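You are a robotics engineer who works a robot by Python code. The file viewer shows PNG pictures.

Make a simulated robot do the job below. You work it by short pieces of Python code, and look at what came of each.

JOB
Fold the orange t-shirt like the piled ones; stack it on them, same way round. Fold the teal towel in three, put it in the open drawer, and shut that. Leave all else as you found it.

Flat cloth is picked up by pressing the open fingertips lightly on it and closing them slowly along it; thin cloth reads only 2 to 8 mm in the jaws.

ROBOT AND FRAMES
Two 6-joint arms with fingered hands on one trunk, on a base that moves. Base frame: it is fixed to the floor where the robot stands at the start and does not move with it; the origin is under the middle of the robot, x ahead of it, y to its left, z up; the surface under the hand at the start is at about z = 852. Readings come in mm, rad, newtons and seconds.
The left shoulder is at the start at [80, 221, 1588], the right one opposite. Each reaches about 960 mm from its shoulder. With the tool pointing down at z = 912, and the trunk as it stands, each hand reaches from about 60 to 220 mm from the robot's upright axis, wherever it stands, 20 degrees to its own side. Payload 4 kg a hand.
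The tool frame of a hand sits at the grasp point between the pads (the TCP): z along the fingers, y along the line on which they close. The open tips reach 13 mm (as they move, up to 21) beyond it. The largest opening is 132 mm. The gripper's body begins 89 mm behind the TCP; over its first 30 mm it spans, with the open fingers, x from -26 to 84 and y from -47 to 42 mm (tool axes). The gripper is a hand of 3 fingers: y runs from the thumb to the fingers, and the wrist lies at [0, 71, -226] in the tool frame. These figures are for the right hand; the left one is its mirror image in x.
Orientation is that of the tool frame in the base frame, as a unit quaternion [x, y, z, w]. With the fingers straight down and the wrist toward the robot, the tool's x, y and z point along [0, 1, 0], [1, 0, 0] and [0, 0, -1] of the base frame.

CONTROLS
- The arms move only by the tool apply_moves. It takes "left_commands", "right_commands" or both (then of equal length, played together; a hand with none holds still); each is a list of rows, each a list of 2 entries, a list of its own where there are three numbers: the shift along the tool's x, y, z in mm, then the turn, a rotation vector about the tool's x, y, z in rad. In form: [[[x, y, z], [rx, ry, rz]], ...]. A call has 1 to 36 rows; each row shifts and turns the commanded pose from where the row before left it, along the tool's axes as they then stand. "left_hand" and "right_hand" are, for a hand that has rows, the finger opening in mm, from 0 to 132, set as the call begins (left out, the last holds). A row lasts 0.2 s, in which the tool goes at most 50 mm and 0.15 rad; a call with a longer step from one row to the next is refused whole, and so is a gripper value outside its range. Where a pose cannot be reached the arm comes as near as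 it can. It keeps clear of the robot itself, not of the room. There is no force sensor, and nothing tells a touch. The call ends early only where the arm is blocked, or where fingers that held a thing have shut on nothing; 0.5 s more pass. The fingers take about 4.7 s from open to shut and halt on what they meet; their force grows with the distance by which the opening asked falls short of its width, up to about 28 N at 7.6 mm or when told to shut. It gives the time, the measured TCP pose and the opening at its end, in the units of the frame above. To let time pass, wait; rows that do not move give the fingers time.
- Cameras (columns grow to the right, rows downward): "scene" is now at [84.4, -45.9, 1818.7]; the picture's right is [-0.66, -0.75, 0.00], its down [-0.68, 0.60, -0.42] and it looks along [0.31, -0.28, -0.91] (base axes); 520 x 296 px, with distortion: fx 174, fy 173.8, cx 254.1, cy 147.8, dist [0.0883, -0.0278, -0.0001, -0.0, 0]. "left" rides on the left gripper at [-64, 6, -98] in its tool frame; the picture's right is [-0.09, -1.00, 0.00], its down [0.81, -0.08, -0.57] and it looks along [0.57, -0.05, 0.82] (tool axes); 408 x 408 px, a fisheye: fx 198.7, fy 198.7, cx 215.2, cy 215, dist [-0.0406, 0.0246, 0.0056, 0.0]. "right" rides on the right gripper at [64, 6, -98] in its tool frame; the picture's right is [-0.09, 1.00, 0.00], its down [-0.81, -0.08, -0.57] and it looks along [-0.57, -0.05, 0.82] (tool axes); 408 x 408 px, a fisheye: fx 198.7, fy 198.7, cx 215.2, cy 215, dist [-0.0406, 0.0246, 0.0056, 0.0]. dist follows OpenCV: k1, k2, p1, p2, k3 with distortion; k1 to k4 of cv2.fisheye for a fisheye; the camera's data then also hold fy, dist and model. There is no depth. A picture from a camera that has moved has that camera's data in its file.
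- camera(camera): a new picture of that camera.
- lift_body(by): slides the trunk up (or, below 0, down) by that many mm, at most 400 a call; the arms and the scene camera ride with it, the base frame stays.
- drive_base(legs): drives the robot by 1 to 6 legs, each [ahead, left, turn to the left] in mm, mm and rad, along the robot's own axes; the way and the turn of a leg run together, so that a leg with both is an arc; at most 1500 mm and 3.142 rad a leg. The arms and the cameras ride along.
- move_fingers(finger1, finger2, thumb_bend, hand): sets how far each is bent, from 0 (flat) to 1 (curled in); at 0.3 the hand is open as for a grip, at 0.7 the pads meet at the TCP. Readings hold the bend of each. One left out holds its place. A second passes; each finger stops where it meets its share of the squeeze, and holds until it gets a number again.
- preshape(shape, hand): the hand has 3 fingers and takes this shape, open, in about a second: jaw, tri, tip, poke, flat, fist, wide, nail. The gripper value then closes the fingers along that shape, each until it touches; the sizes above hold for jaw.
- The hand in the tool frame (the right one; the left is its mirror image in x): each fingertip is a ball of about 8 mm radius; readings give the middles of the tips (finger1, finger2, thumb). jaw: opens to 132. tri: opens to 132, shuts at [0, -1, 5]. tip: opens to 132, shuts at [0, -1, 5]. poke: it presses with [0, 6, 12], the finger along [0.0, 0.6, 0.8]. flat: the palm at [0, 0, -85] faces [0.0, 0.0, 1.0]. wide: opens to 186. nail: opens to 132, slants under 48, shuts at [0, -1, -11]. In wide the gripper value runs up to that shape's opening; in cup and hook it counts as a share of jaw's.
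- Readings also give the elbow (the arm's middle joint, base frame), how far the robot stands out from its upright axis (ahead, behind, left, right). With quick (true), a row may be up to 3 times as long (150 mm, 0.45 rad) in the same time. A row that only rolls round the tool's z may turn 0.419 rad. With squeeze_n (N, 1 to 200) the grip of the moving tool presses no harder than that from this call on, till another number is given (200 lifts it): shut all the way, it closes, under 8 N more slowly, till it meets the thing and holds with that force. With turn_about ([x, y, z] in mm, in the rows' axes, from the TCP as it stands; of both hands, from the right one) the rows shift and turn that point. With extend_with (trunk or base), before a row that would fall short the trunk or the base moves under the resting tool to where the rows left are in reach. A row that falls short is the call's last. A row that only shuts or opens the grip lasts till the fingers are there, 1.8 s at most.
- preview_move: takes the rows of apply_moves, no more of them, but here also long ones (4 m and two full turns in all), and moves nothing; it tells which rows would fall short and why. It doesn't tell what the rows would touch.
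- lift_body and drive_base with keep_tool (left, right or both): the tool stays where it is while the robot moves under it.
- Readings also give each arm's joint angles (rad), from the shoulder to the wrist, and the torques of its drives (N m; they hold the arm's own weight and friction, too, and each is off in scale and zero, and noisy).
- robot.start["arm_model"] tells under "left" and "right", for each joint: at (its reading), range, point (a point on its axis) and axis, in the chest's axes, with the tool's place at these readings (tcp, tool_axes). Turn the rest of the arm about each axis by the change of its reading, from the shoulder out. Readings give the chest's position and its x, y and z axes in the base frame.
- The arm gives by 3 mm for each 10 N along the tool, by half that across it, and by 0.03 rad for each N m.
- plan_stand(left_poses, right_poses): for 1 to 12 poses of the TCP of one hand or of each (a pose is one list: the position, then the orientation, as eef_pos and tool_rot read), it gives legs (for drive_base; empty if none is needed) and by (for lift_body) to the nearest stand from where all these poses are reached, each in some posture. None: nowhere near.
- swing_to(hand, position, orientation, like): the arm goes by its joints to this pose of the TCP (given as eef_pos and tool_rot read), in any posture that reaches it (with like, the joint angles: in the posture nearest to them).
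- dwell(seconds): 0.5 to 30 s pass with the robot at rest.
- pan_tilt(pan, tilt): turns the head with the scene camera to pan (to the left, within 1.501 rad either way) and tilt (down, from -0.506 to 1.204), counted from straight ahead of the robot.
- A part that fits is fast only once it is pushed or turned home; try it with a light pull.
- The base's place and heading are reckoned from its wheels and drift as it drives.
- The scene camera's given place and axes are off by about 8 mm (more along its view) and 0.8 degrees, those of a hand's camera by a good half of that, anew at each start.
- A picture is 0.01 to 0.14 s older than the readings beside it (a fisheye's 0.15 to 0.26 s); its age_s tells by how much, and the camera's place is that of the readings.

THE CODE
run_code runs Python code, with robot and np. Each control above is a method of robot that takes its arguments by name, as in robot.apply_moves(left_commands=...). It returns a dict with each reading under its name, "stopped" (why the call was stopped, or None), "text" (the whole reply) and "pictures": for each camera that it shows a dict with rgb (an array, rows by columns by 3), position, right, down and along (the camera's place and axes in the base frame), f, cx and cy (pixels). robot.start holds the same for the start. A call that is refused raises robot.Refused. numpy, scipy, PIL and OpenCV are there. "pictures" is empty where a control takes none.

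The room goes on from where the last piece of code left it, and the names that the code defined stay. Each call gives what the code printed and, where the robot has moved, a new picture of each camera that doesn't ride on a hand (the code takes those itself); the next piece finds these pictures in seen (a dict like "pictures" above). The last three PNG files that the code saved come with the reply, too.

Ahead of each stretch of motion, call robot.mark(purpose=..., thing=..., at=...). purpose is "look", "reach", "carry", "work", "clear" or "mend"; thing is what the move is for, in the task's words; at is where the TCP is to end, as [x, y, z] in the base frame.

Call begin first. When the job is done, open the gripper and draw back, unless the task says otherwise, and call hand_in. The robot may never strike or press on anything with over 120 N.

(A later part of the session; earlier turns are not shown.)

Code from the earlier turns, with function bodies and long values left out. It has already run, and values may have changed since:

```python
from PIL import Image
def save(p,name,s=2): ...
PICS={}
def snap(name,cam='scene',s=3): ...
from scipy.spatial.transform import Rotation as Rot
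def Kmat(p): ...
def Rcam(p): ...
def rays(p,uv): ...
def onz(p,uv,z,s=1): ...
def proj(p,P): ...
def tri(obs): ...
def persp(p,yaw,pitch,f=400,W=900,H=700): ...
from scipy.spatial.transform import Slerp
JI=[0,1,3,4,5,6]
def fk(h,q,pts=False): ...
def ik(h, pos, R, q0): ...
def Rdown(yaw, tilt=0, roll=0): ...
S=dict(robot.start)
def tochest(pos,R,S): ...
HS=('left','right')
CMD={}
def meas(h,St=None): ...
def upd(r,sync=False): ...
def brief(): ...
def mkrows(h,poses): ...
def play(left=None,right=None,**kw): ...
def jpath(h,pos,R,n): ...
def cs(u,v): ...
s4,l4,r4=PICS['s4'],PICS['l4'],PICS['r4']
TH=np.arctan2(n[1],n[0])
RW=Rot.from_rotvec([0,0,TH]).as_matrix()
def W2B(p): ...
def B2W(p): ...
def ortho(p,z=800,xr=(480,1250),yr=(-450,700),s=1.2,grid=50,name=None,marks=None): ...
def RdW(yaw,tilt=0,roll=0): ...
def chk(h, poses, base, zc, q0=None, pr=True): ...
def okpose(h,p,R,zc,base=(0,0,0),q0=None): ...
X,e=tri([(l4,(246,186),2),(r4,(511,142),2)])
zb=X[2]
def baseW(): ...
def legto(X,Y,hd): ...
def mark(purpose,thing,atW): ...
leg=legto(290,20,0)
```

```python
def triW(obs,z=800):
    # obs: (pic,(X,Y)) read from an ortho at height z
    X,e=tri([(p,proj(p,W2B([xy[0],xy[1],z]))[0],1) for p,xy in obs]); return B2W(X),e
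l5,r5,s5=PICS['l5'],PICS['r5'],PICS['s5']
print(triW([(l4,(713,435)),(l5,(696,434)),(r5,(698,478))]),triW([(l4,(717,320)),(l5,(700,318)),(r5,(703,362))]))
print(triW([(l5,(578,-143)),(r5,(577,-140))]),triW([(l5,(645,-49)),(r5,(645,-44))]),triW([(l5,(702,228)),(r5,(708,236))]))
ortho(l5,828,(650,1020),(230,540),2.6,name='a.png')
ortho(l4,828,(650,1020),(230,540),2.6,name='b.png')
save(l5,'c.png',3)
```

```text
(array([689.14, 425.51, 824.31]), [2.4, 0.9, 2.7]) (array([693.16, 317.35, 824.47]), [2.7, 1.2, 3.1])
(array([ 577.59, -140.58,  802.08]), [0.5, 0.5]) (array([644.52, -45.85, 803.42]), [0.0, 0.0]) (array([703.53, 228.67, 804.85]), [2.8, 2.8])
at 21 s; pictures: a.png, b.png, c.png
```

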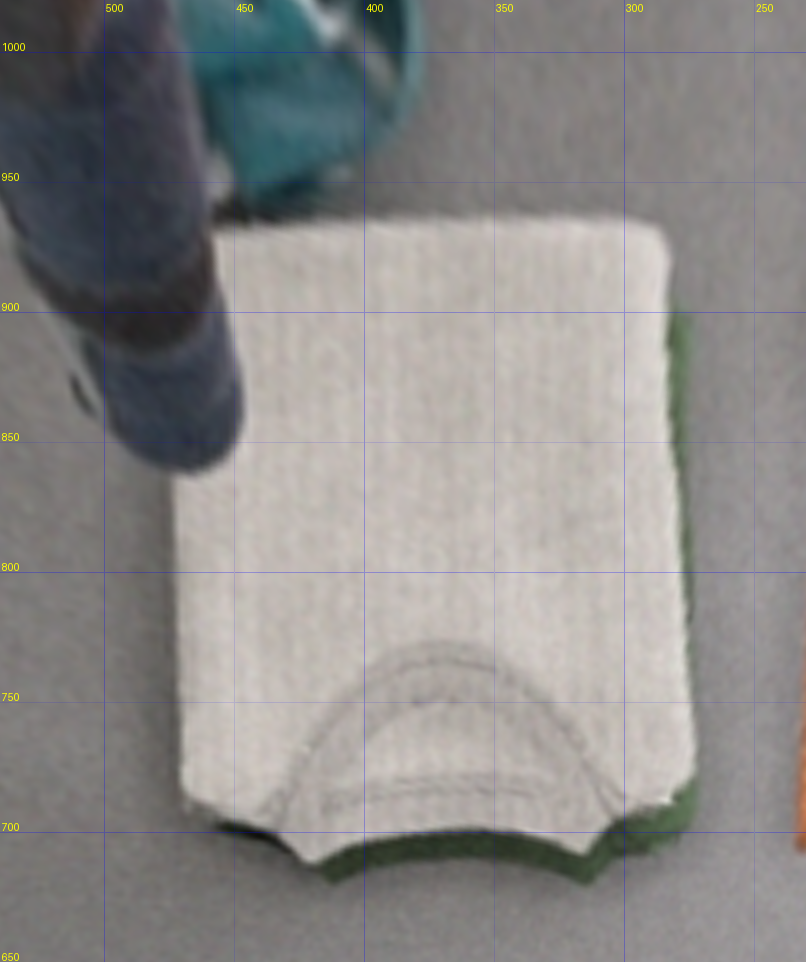

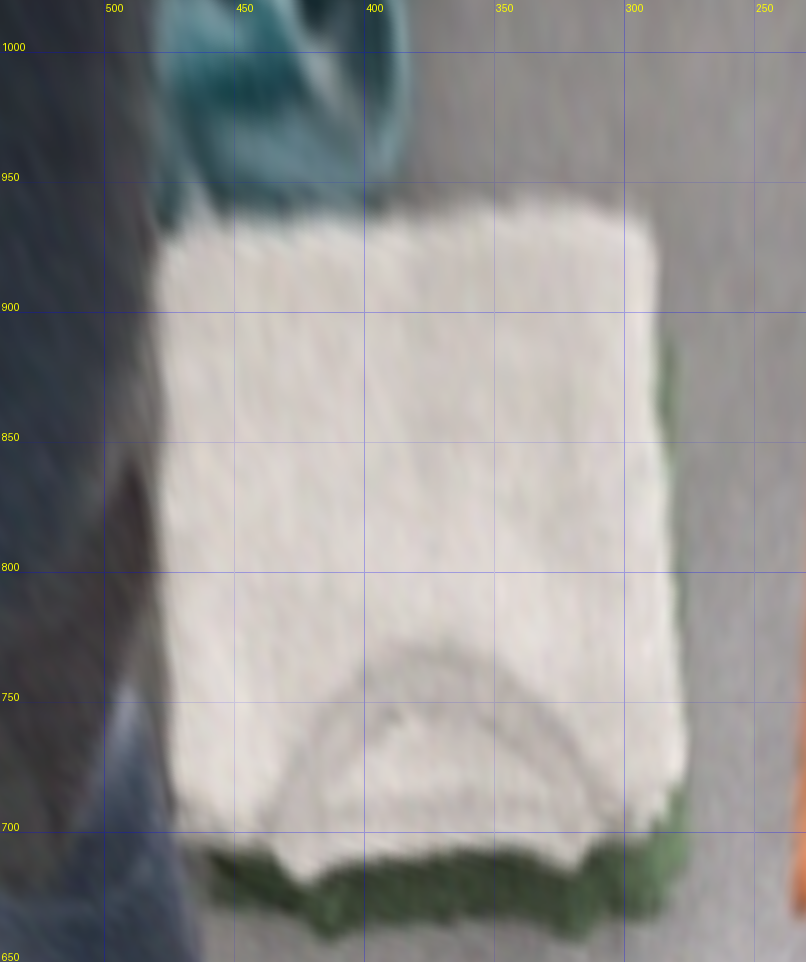

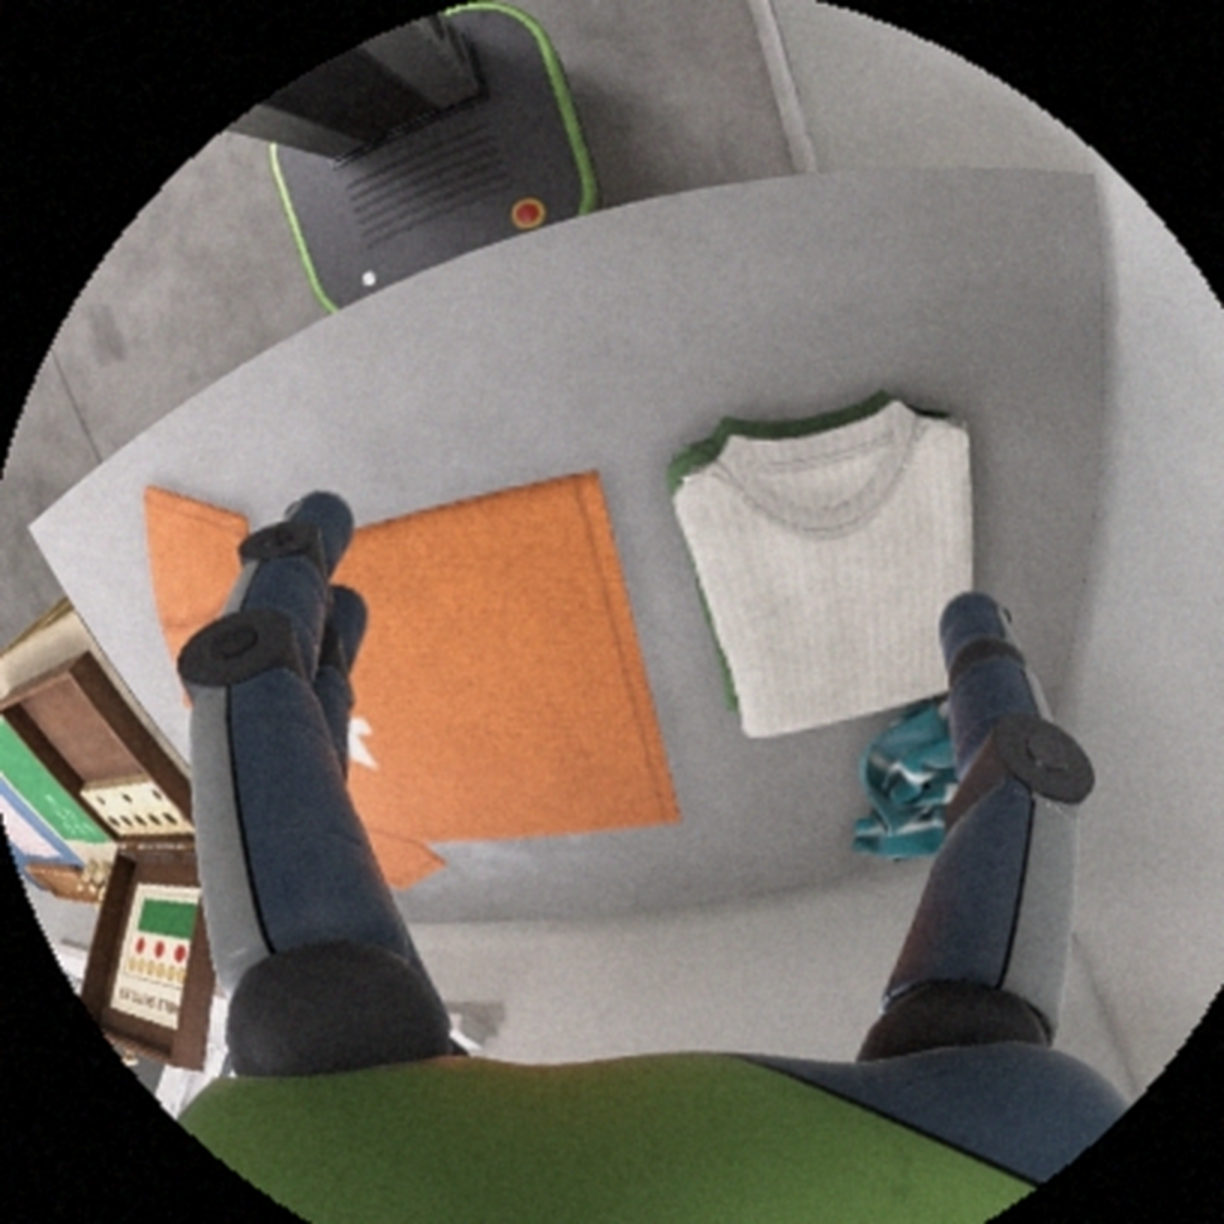

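```python
from scipy.interpolate import CubicSpline, PchipInterpolator
def cW(h): return B2W(CMD[h][0]), RW.T@CMD[h][1]
def mW(h):
    p,R=meas(h); return B2W(p), RW.T@R
def toB(poses): return None if poses is None else [(W2B(p),RW@R) for p,R in poses]
def curve(h,wps,n,ease=True,ts=None,start=None):
    # smooth path from the commanded pose through W waypoints
    K=[start or cW(h)]+[(np.array(p,float),R) for p,R in wps]
    P=np.array([k[0] for k in K]); Rs=Rot.from_matrix([k[1] for k in K])
    if ts is None:
        d=[max(np.linalg.norm(P[i+1]-P[i]),300*(Rs[i+1]*Rs[i].inv()).magnitude(),1e-3) for i in range(len(K)-1)]
        ts=np.r_[0,np.cumsum(d)]
    ts=np.array(ts,float)/ts[-1]
    f=PchipInterpolator(ts,P); sl=Slerp(ts,Rs)
    u=np.arange(1,n+1)/n
    if ease: u=0.55*u+0.45*(0.5-0.5*np.cos(np.pi*u))
    u=np.clip(u,0,1)
    return [(f(t),sl(t).as_matrix()) for t in u]
def prev(L=None,Rr=None):
    a={}
    if L is not None: a['left_commands']=mkrows('left',toB(L))
    if Rr is not None: a['right_commands']=mkrows('right',toB(Rr))
    mx=[(round(max(np.linalg.norm(r[0]) for r in v),1),round(max(np.linalg.norm(r[1]) for r in v),3)) for v in a.values()]
    t=robot.preview_move(**a)['text']
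    ok=t.startswith('every row') and all(m[0]<=50 and m[1]<=0.15 for m in mx)
    print('preview',[(float(a),float(b)) for a,b in mx], t.split('\n')[0] if ok else t)
    return ok
def go(L=None,Rr=None,check=True,**kw):
    if check and not prev(L,Rr): raise RuntimeError('not reachable')
    r=play(toB(L),toB(Rr),**kw); return r
def st():
    for h in HS:
        p,R=mW(h); e=p-cW(h)[0]
        tips=np.array(S[h+'_fingertips'])
        print(h,'W',p,'err',e,'roterr',round(np.linalg.norm(Rot.from_matrix(R@cW(h)[1].T).as_rotvec()),3),'w',S[h+'_width'],'tips',tips.round(1).tolist(),'tip z',(p+tips@R.T)[:,2]-8,'\n   q',np.array(S[h+'_joint angles'])[JI],'tq',np.array(S[h+'_joint torques'])[JI])
    print('t',S['time'],'base',np.array(baseW()),'chest z',S['chest position'][2],'stopped',S['stopped'])
b=baseW()
for h,pts in (('left',[([778,199,815],-175),([740,199,1000],-172),([665,199,1185],-168),([850,199,1000],-170)]),('right',[([751,-226,815],168),([725,-226,1000],166),([665,-227,1185],162),([850,-227,1000],165)])):
    chk(h,[(p,RdW(y)) for p,y in pts],b,1587)
    chk(h,[(pts[-1][0],RdW(pts[-1][1])),([1030,pts[-1][0][1],822],RdW(pts[-1][1],10))],b,1340)
```

```text
left [778 199 815] [-0.14  0.04  1.11 -0.32 -0.49 -2.67] e 0.0 elbow [ 414.  237. 1214.] wrist [ 708.  193. 1041.]
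left [ 740  199 1000] [-0.17 -0.18  1.9  -0.23 -1.06 -2.78] e 0.0 elbow [ 332.  250. 1211.] wrist [ 670.  189. 1226.]
left [ 665  199 1185] [-0.25 -0.2   2.5  -0.29 -1.65 -2.8 ] e 0.0 elbow [ 324.  254. 1212.] wrist [ 596.  184. 1411.]
left [ 850  199 1000] [-0.13  0.11  1.58 -0.23 -1.04 -2.78] e 0.0 elbow [ 440.  234. 1219.] wrist [ 780.  187. 1226.]
left [ 850  199 1000] [-0.13  0.35  2.04 -0.2  -1.72 -2.93] e 0.0 elbow [ 522.  222. 1001.] wrist [ 780.  187. 1226.]
left [1030  199  822] [-0.08  0.84  0.66 -0.15 -1.   -2.84] e 0.0 elbow [ 662.  221. 1118.] wrist [1000.  194. 1056.]
right [ 751 -226  815] [ 0.04 -0.03  1.19 -0.23 -0.48 -2.81] e 0.0 elbow [ 384. -198. 1212.] wrist [ 682. -211. 1041.]
right [ 725 -226 1000] [ 0.04 -0.22  1.94 -0.15 -1.03 -2.9 ] e 0.0 elbow [ 313. -195. 1213.] wrist [ 656. -209. 1226.]
right [ 665 -227 1185] [ 0.03 -0.21  2.5  -0.18 -1.61 -2.93] e 0.0 elbow [ 316. -196. 1213.] wrist [ 598. -205. 1411.]
right [ 850 -227 1000] [ 0.02  0.11  1.59 -0.17 -1.02 -2.87] e 0.0 elbow [ 438. -199. 1219.] wrist [ 782. -209. 1226.]
right [ 850 -227 1000] [ 0.02  0.35  2.04 -0.15 -1.71 -2.98] e 0.0 elbow [ 521. -202. 1001.] wrist [ 782. -209. 1226.]
right [1030 -227  822] [ 0.03  0.84  0.65 -0.13 -0.99 -2.87] e 0.0 elbow [ 663. -207. 1119.] wrist [1001. -219. 1056.]
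at 21 s; pictures: none, as the robot has not moved
```

```python
L=curve('left',[([765,205,905],RdW(-168)),([778,199,850],RdW(-175))],17)
Rr=curve('right',[([742,-226,905],RdW(161)),([751,-226,850],RdW(168))],17)
mark('reach','orange t-shirt',[778,199,815])
go(L,Rr,left_hand=46,right_hand=46); st()
snap('l6','left'); snap('r6','right')
```

```text
preview [(20.2, 0.089), (18.4, 0.079)] every row is in reach
left W [775.93 198.77 851.4 ] err [-2.07 -0.23  1.4 ] roterr 0.0 w 45.1 tips [[-11.3, 30.9, 6.9], [12.3, 30.7, 5.6], [-0.7, -31.9, 4.6]] tip z [836.5 837.8 838.8] 
   q [-0.15 -0.03  1.32 -0.26 -0.61 -2.74] tq [-0.22  6.08  5.53 -0.09  0.23 -0.31]
right W [ 749.75 -226.12  850.6 ] err [-1.25 -0.12  0.6 ] roterr 0.003 w 45.6 tips [[11.4, 29.8, 4.6], [-11.8, 29.5, 4.7], [-0.3, -31.9, 3.6]] tip z [838.09 837.97 838.91] 
   q [ 0.04 -0.11  1.39 -0.19 -0.6  -2.85] tq [-1.33  5.91  6.62 -0.17  0.4   0.05]
t 25.7 base [283.08  21.95  -0.2 ] chest z 1587.4 stopped None
at 26 s; pictures: scene, l6.png, r6.png
```

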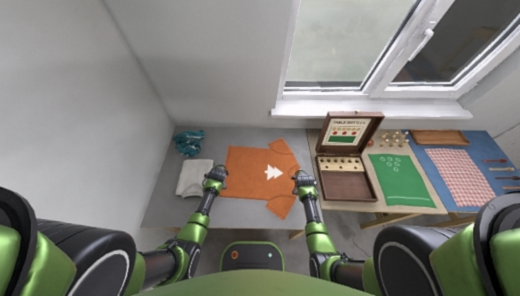

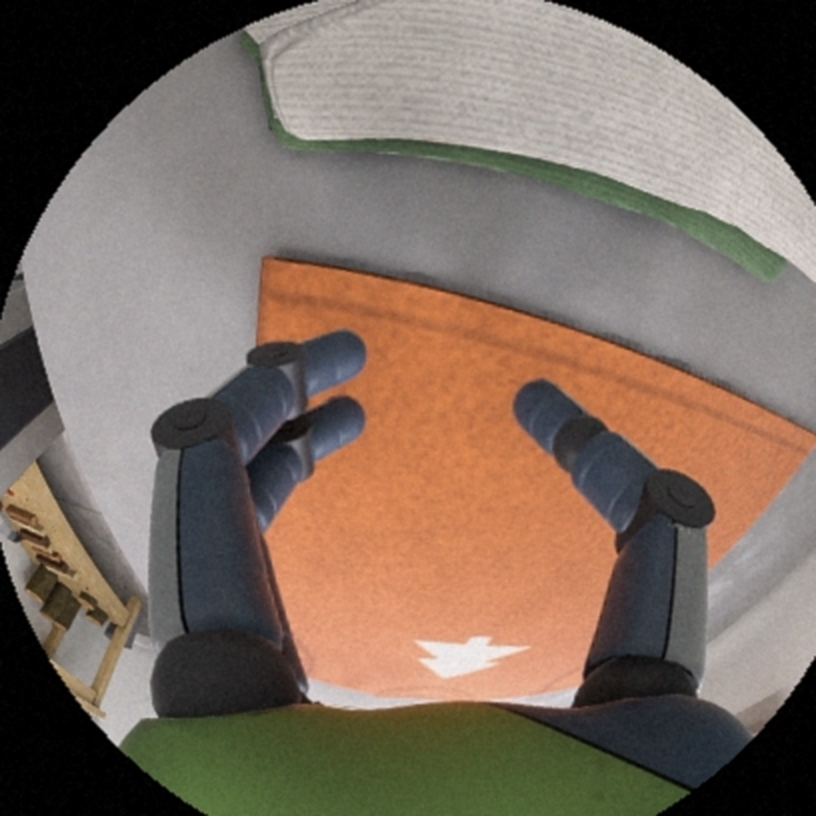

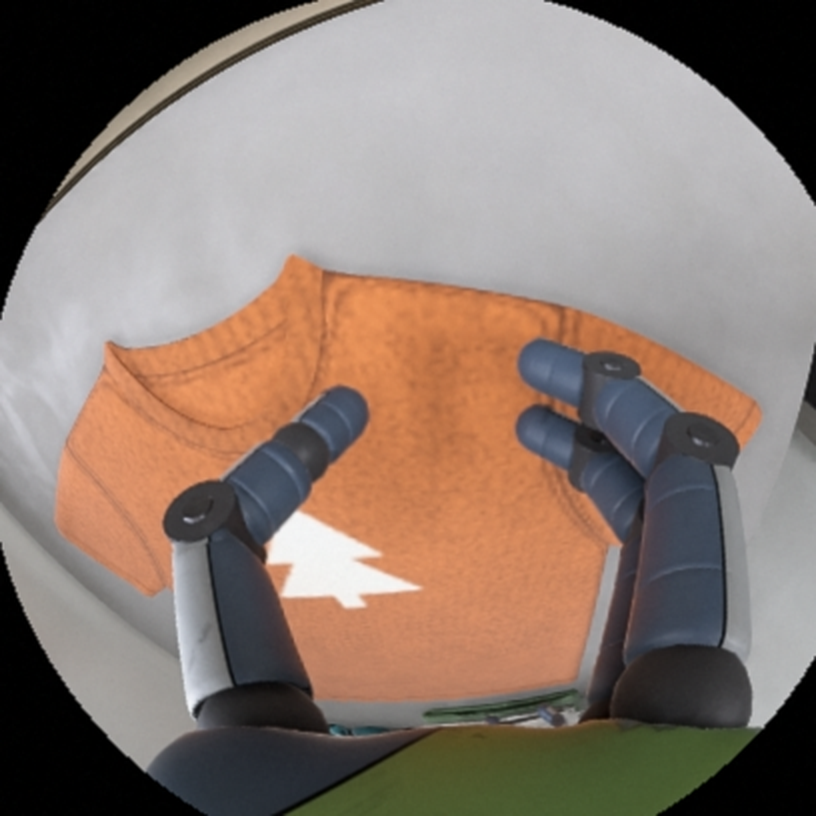

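```python
l6,r6=PICS['l6'],PICS['r6']
def tW(obs):
    X,e=tri(obs); return B2W(X),e
print(tW([(l6,(263,258),2),(l5,(598,471),3)]))
print(tW([(r6,(293,255),2),(r5,proj(r5,W2B([791,-279,800]))[0],1)]))
def tipsW(h,dz=0):
    p,R=mW(h); return p+np.array(S[h+'_fingertips'])@R.T
ortho(l6,802,(660,900),(100,300),3.5,name='a.png',marks=list(tipsW('left')))
ortho(r6,802,(640,930),(-330,-130),3.2,name='b.png',marks=list(tipsW('right')))
```

```text
(array([703.12, 229.06, 798.63]), [0.4, 0.4])
(array([ 790.14, -280.64,  798.42]), [2.2, 2.2])
at 26 s; pictures: a.png, b.png
```

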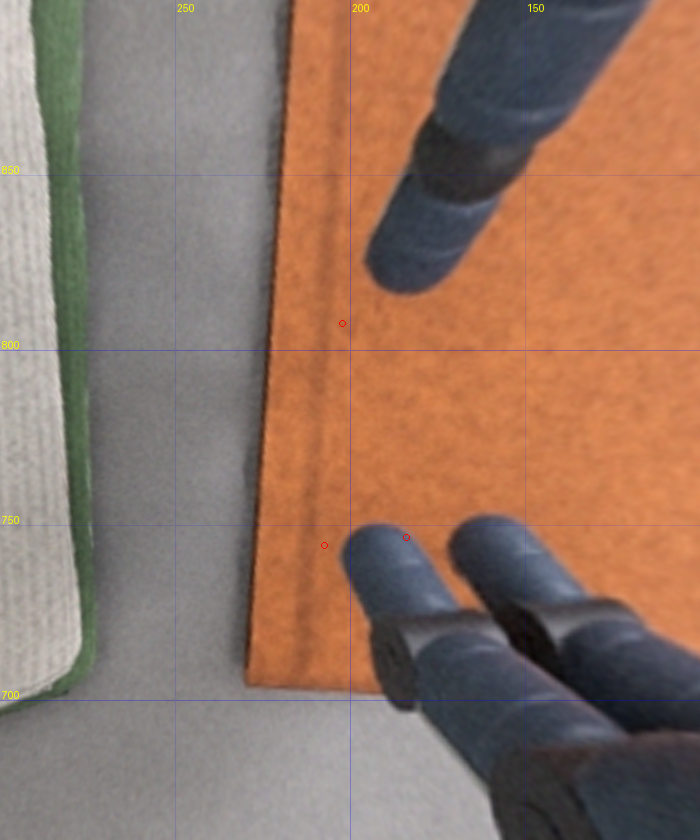

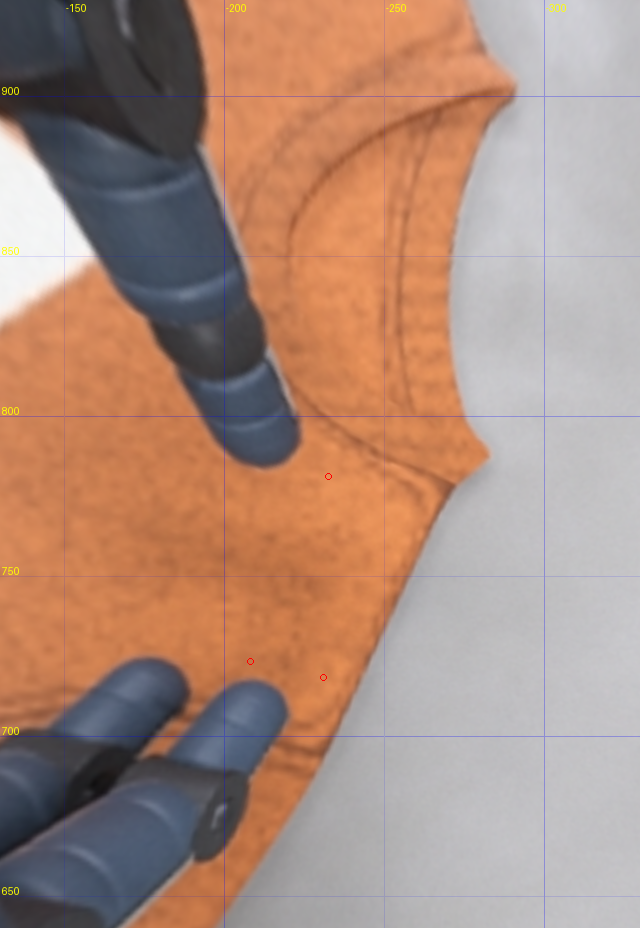

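```python
L=curve('left',[([779.5,200,812],RdW(-175))],5)
Rr=curve('right',[([751,-227,812],RdW(168))],5)
go(L,Rr); st()
snap('l7','left'); snap('r7','right')
```

```text
preview [(9.5, 0.0), (9.5, 0.0)] every row is in reach
left W [777.42 199.34 815.7 ] err [-2.08 -0.66  3.7 ] roterr 0.0 w 45.6 tips [[-11.7, 31.0, 5.6], [12.2, 31.0, 4.7], [-0.7, -31.9, 4.6]] tip z [802.1 803.  803.1] 
   q [-0.14  0.02  1.13 -0.32 -0.49 -2.68] tq [ 0.41  6.74  2.66  0.32  0.23 -0.11]
right W [ 750.22 -226.29  815.3 ] err [-0.78  0.71  3.3 ] roterr 0.002 w 46.2 tips [[11.4, 29.8, 4.6], [-11.8, 29.5, 4.7], [-0.3, -31.9, 3.6]] tip z [802.74 802.66 803.65] 
   q [ 0.04 -0.06  1.22 -0.23 -0.48 -2.81] tq [-1.01  5.49  3.18  0.07  0.04  0.01]
t 27.3 base [283.08  21.95  -0.2 ] chest z 1587.6 stopped None
at 28 s; pictures: scene, l7.png, r7.png
```

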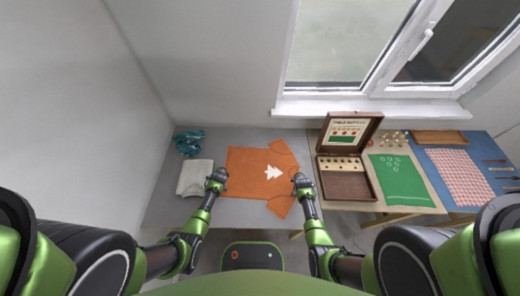

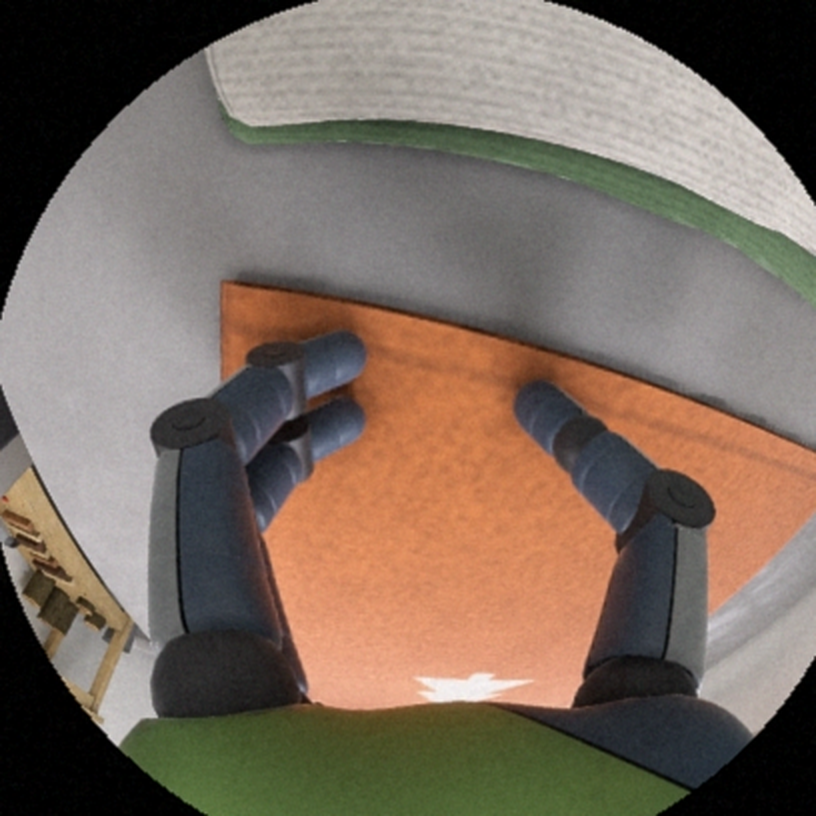

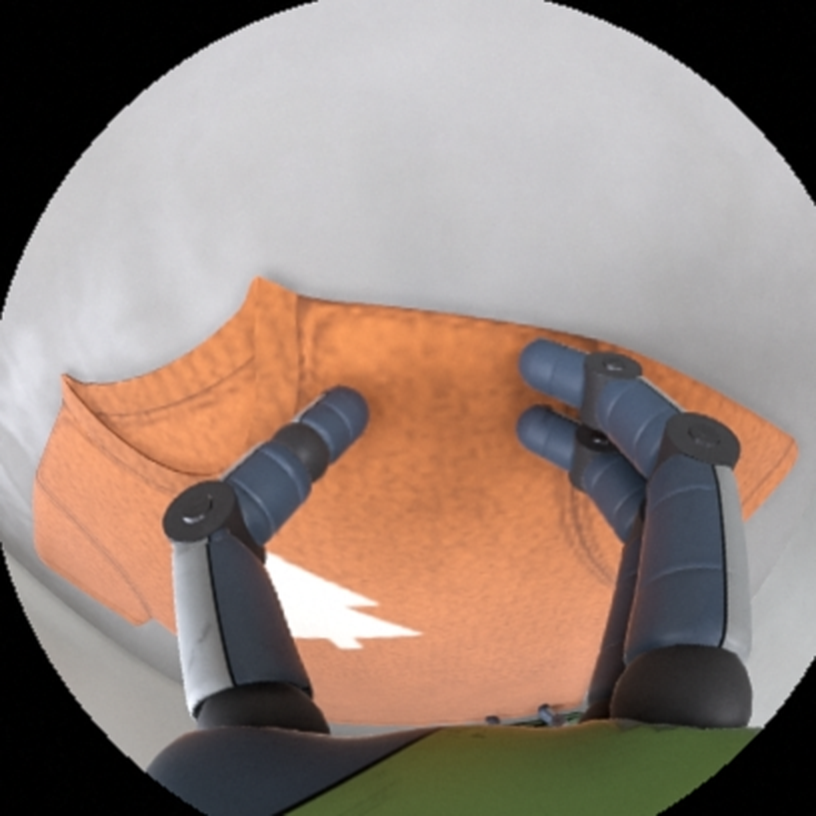

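```python
mark('work','orange t-shirt',[779,200,812])
go([cW('left')]*9,[cW('right')]*9,check=False,left_hand=0,right_hand=0); st()
snap('l8','left'); snap('r8','right')
```

```text
left W [778.4  198.91 815.8 ] err [-1.1  -1.09  3.8 ] roterr 0.003 w 0.0 tips [[-11.7, 5.9, 5.0], [11.9, 6.1, 4.7], [-0.1, -10.0, 3.7]] tip z [802.79 803.08 804.13] 
   q [-0.14  0.02  1.13 -0.32 -0.49 -2.68] tq [ 0.66  5.67  1.95 -0.06 -0.02 -0.32]
right W [ 750.61 -226.17  815.6 ] err [-0.39  0.83  3.6 ] roterr 0.005 w 0.0 tips [[12.9, 5.8, 5.2], [-12.8, 7.3, 5.1], [-0.1, -7.8, 4.2]] tip z [802.35 802.5  803.43] 
   q [ 0.04 -0.06  1.22 -0.23 -0.48 -2.8 ] tq [-0.65  4.71  3.71 -0.29 -0.04 -0.07]
t 32.5 base [283.08  21.95  -0.2 ] chest z 1587.4 stopped None
at 33 s; pictures: scene, l8.png, r8.png
```

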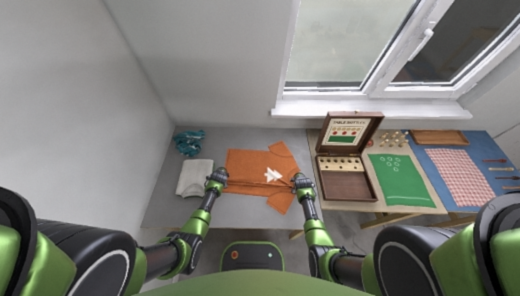

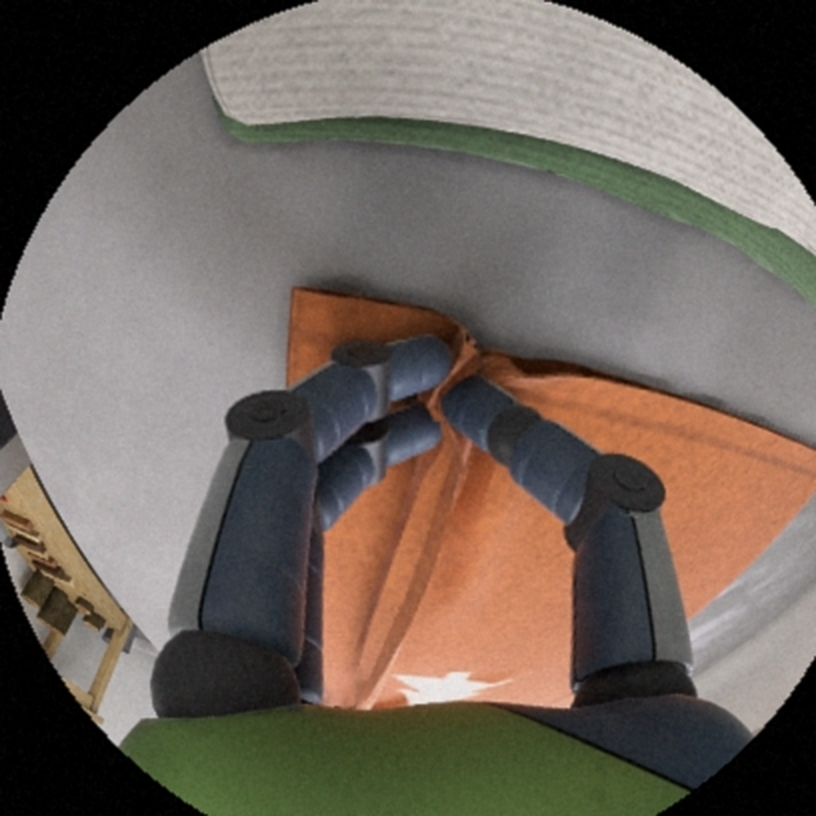

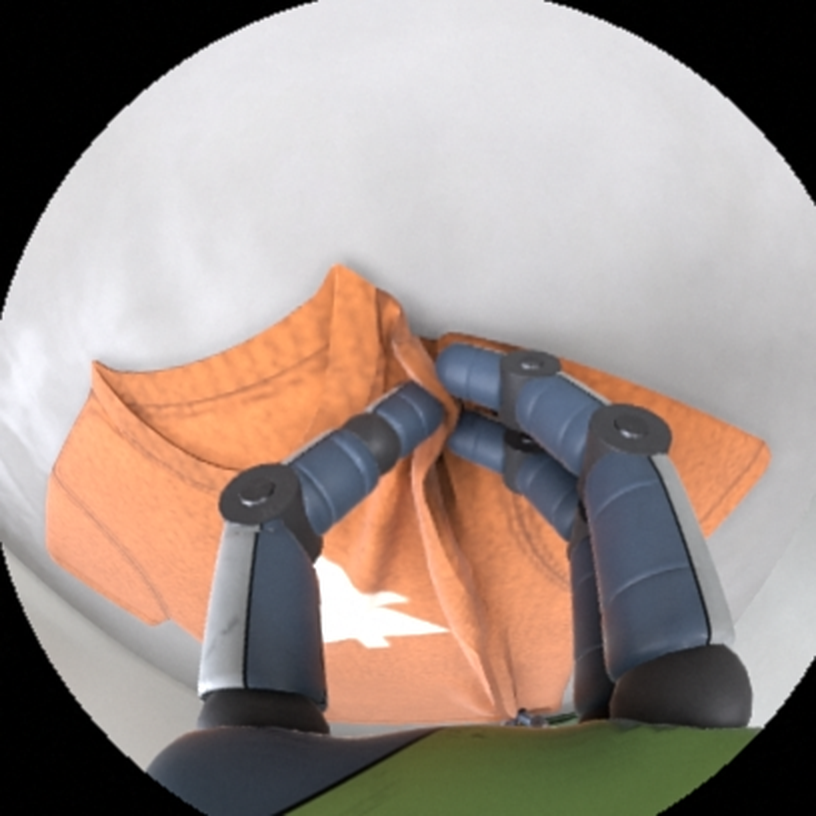

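```python
L=curve('left',[([778,200,840],RdW(-175)),([755,201,1000],RdW(-172))],10)
Rr=curve('right',[([751,-227,840],RdW(168)),([740,-228,1000],RdW(166))],10)
mark('work','orange t-shirt',[665,200,1185])
go(L,Rr); st()
snap('l9','left'); snap('r9','right'); snap('s9')
```

```text
preview [(23.6, 0.008), (23.5, 0.005)] every row is in reach
left W [ 752.49  200.29 1001.5 ] err [-2.51 -0.71  1.5 ] roterr 0.008 w 0.0 tips [[-11.7, 5.9, 5.0], [12.4, 4.7, 4.7], [-0.1, -10.0, 3.7]] tip z [988.43 988.83 989.85] 
   q [-0.16 -0.17  1.9  -0.22 -1.05 -2.8 ] tq [ 0.91  5.56  5.53 -0.35  0.37 -0.37]
right W [ 738.15 -227.57 1000.6 ] err [-1.85  0.43  0.6 ] roterr 0.004 w 0.0 tips [[12.9, 5.8, 5.2], [-11.4, 6.6, 5.3], [-0.1, -7.8, 4.2]] tip z [987.34 987.33 988.42] 
   q [ 0.04 -0.21  1.93 -0.15 -1.03 -2.91] tq [-0.83  5.01  7.06 -0.49  0.48 -0.08]
t 35.5 base [283.08  21.95  -0.2 ] chest z 1587.4 stopped None
at 36 s; pictures: scene, l9.png, r9.png, s9.png
```

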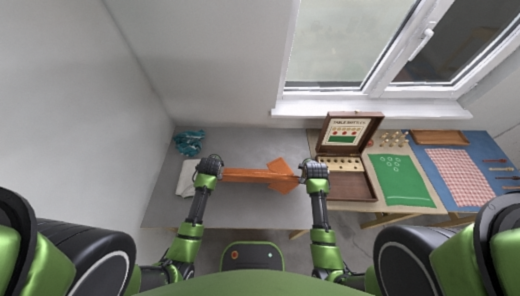

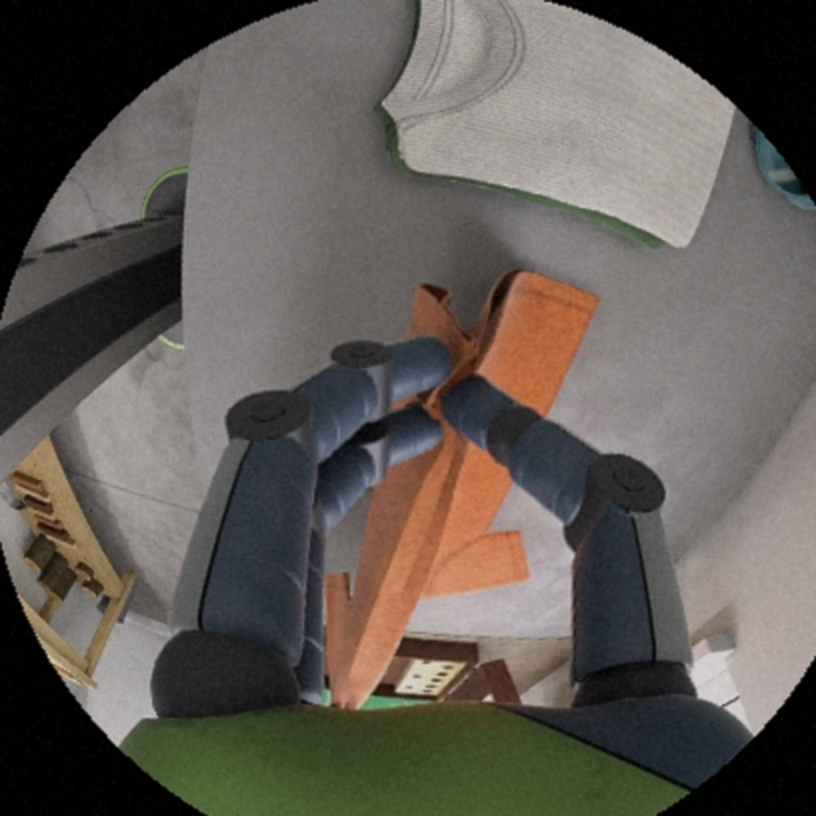

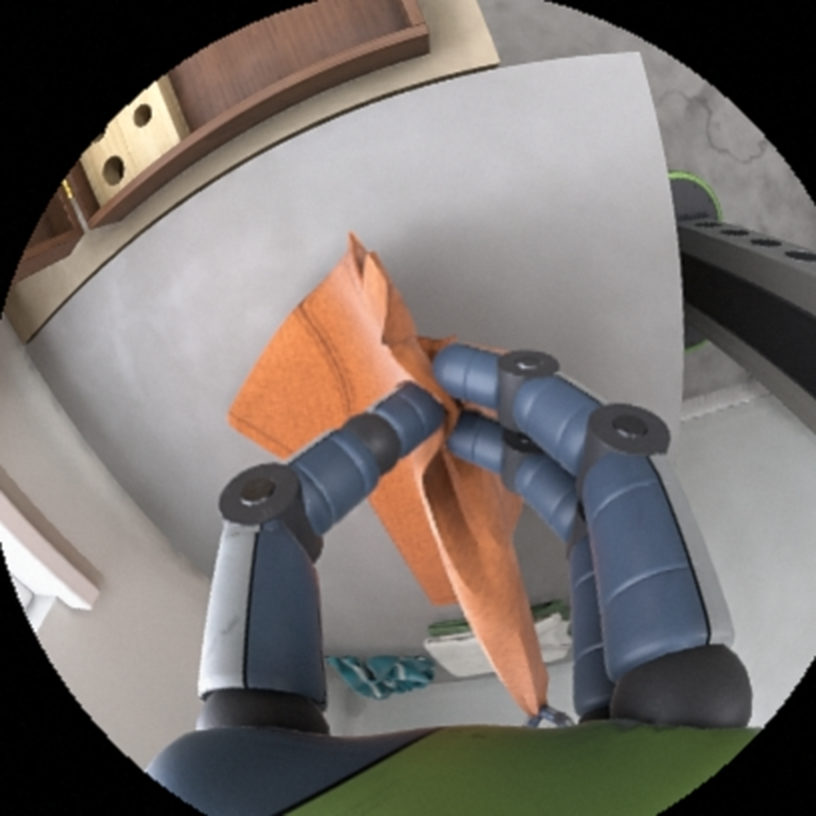

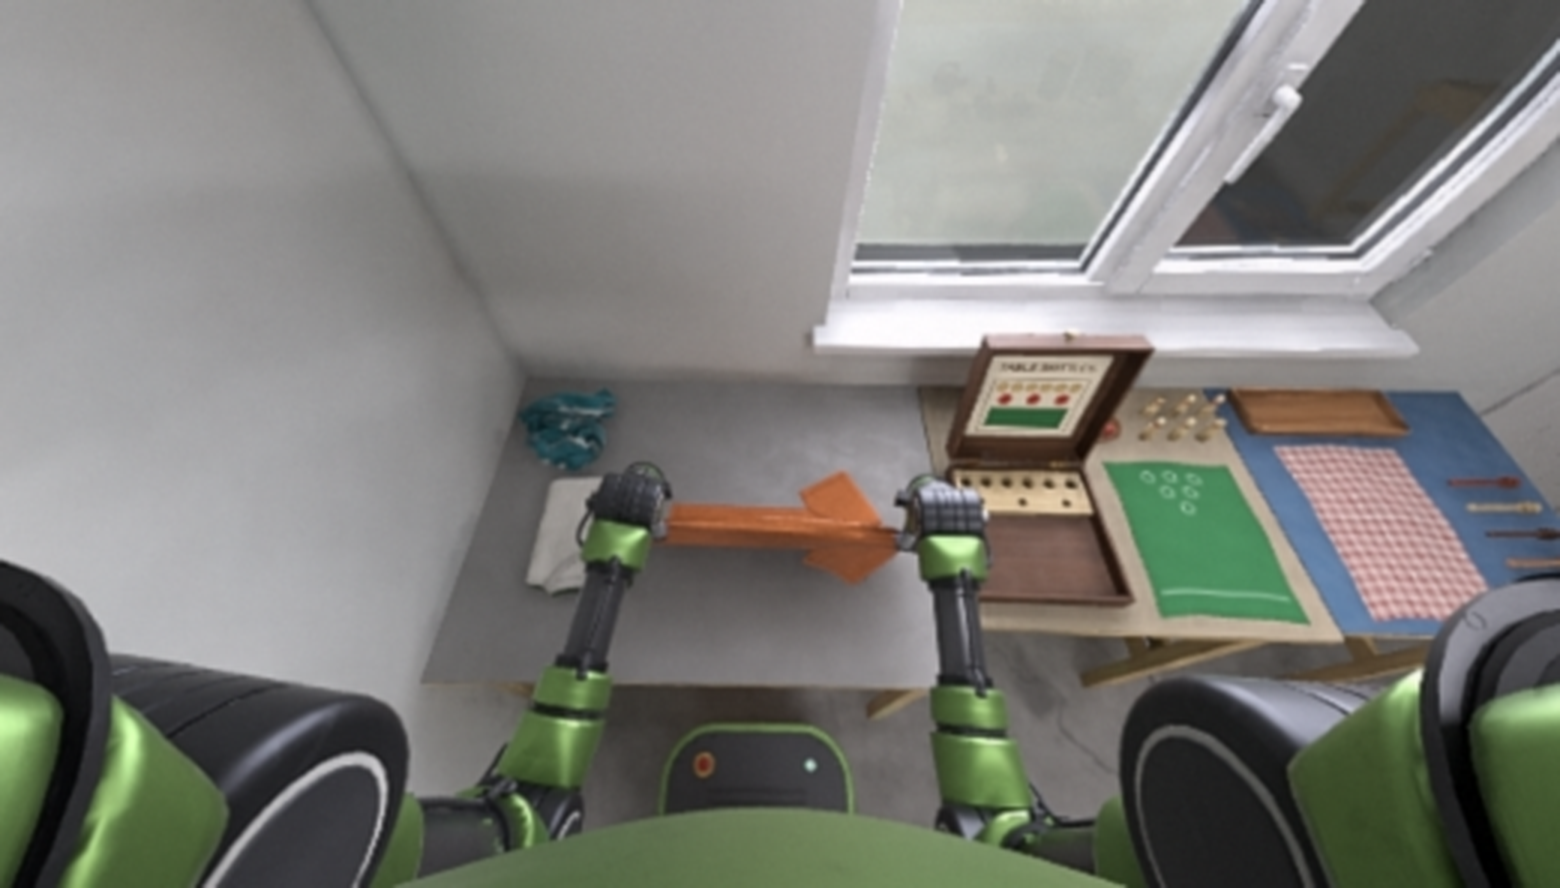

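```python
L=curve('left',[([700,201,1130],RdW(-170)),([662,201,1180],RdW(-168))],9)
Rr=curve('right',[([694,-228,1130],RdW(164)),([662,-228,1180],RdW(162))],9)
go(L,Rr); st()
snap('l10','left'); snap('r10','right'); snap('s10')
```

```text
preview [(28.2, 0.014), (27.3, 0.014)] every row is in reach
left W [ 659.36  201.05 1181.1 ] err [-2.64  0.05  1.1 ] roterr 0.01 w 0.0 tips [[-11.7, 5.9, 5.0], [12.4, 4.7, 4.7], [0.3, -7.8, 4.5]] tip z [1167.99 1168.46 1168.64] 
   q [-0.24 -0.25  2.52 -0.28 -1.62 -2.8 ] tq [ 0.    3.65  4.25 -0.41  0.32 -0.32]
right W [ 659.12 -227.62 1181.3 ] err [-2.88  0.38  1.3 ] roterr 0.005 w 0.0 tips [[11.7, 5.4, 4.7], [-11.4, 6.6, 5.3], [-0.1, -7.8, 4.2]] tip z [1168.57 1168.06 1169.08] 
   q [ 0.04 -0.26  2.53 -0.17 -1.59 -2.93] tq [-0.49  3.73  6.06 -0.58  0.49 -0.17]
t 38.0 base [283.08  21.95  -0.2 ] chest z 1587.4 stopped None
at 39 s; pictures: scene, l10.png, r10.png, s10.png
```

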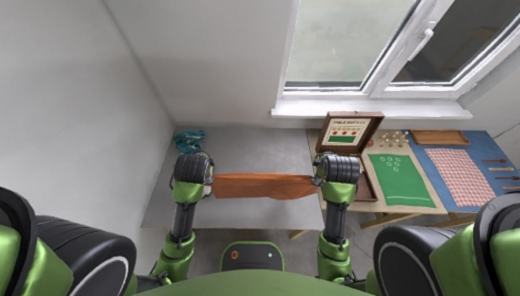

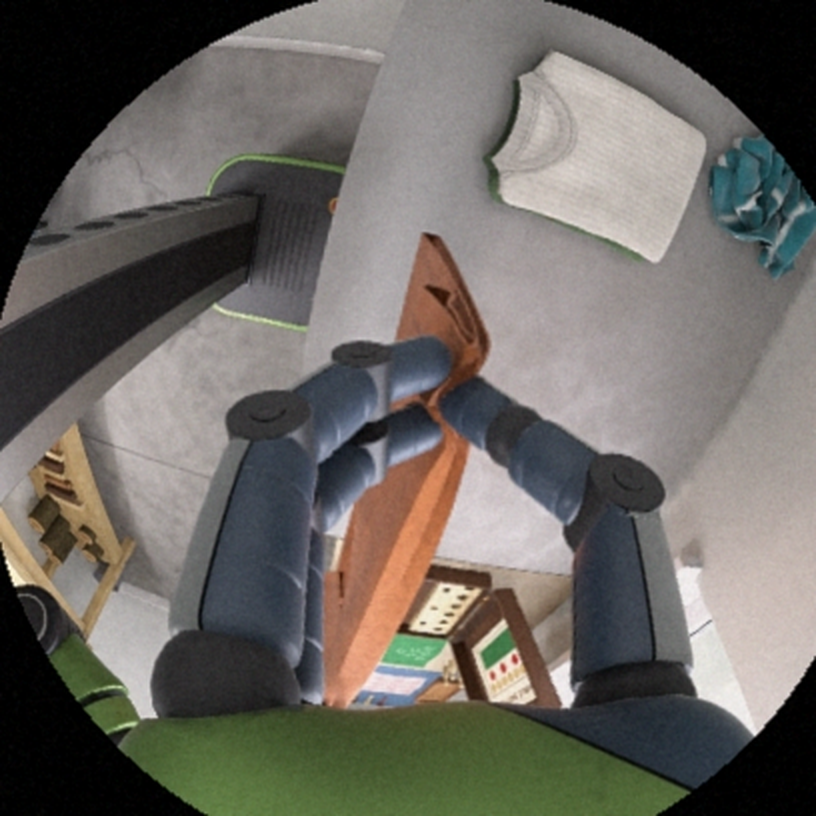

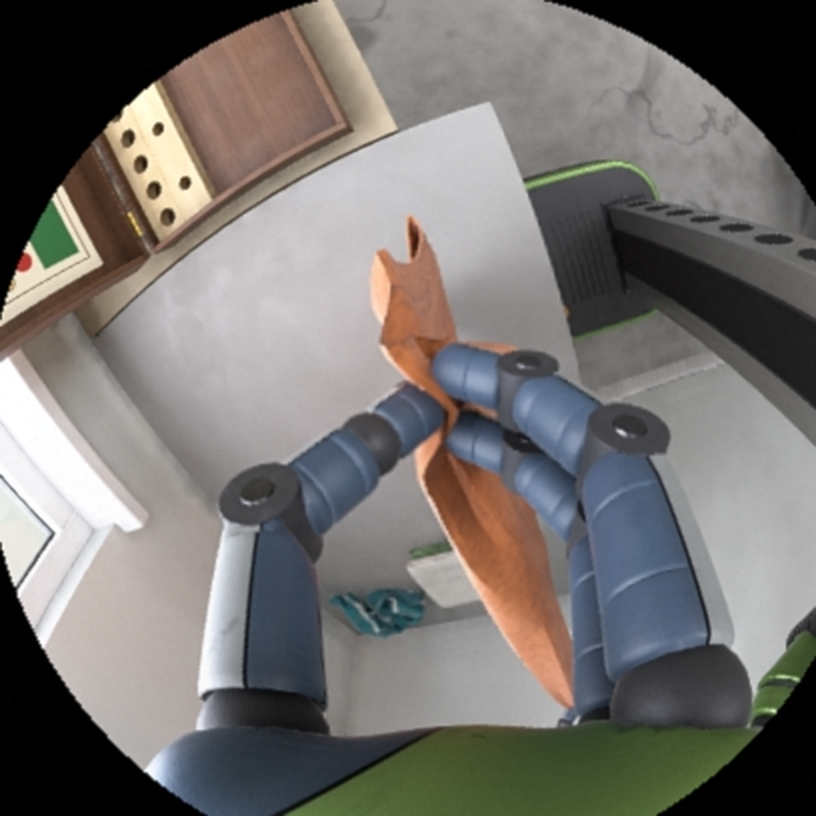

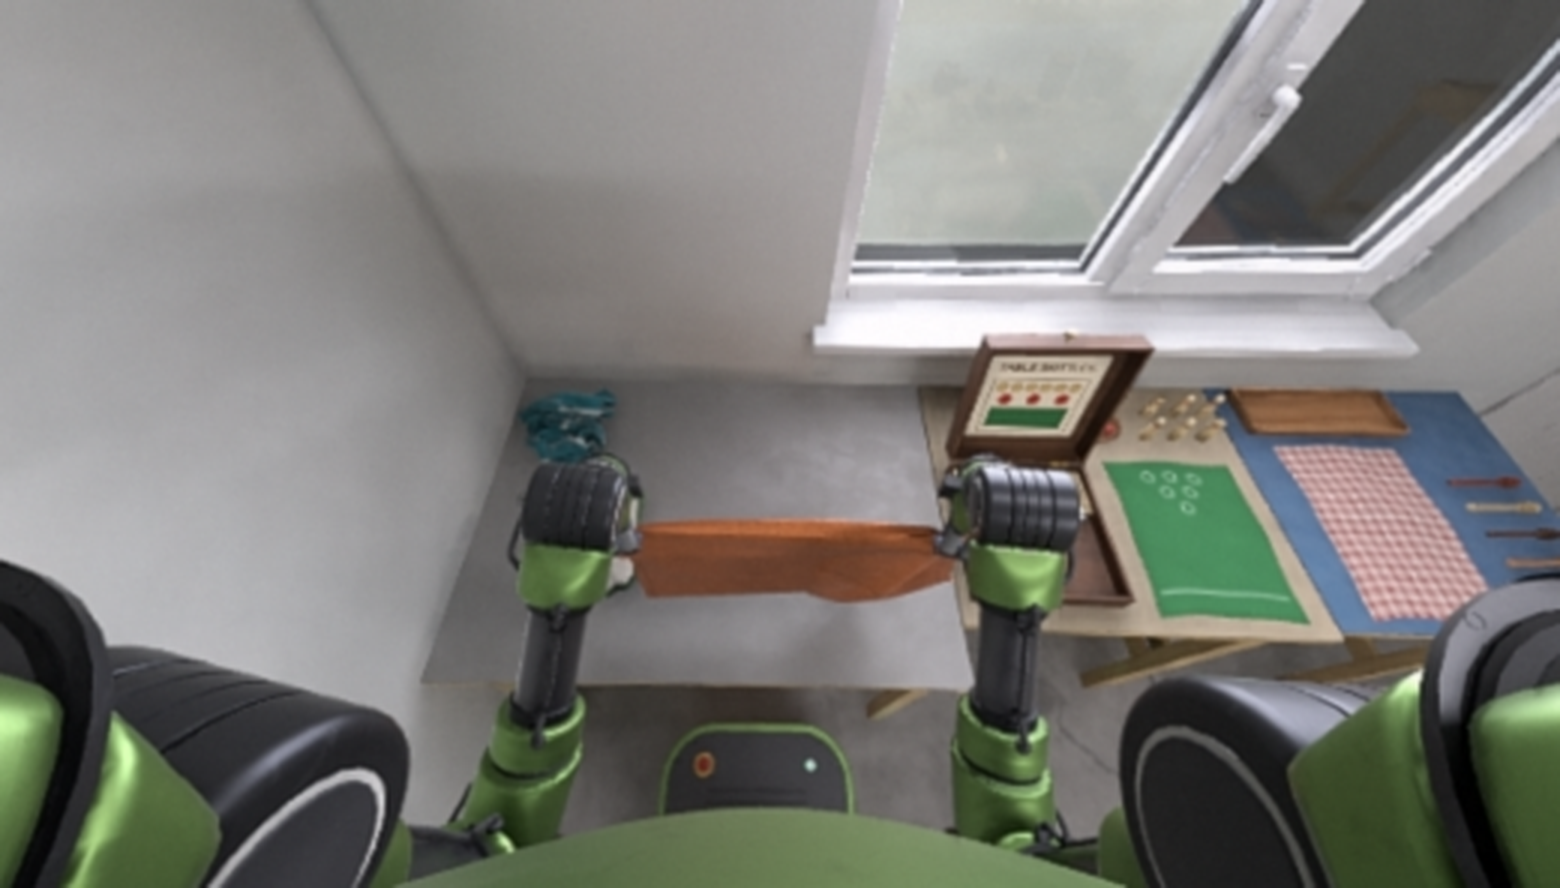

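```python
s10,l10,r10=PICS['s10'],PICS['l10'],PICS['r10']
print(tW([(l10,(424,234),2),(s10,(645,597),3)]))
def crop(p,box,s,name):
    Image.fromarray(p['rgb']).crop(box).resize(((box[2]-box[0])*s,(box[3]-box[1])*s),Image.BICUBIC).save(name)
for P in ([660,-140,805],[700,-140,802],[660,-45,870]):
    print(proj(s10,W2B(P))*3,proj(l10,W2B(P))*2,proj(r10,W2B(P))*2)
crop(s10,(200,160,330,220),10,'a.png'); crop(l10,(140,230,260,360),7,'b.png'); crop(r10,(170,95,300,240),7,'c.png')
```

```text
(array([650.38, 221.59, 946.33]), [3.1, 3.1])
[[847.11 613.79]] [[365.43 458.01]] [[457.47 304.39]]
[[844.94 593.1 ]] [[390.32 462.66]] [[427.7  315.28]]
[[799.22 603.85]] [[373.44 435.84]] [[489.91 391.28]]
at 39 s; pictures: a.png, b.png, c.png
```

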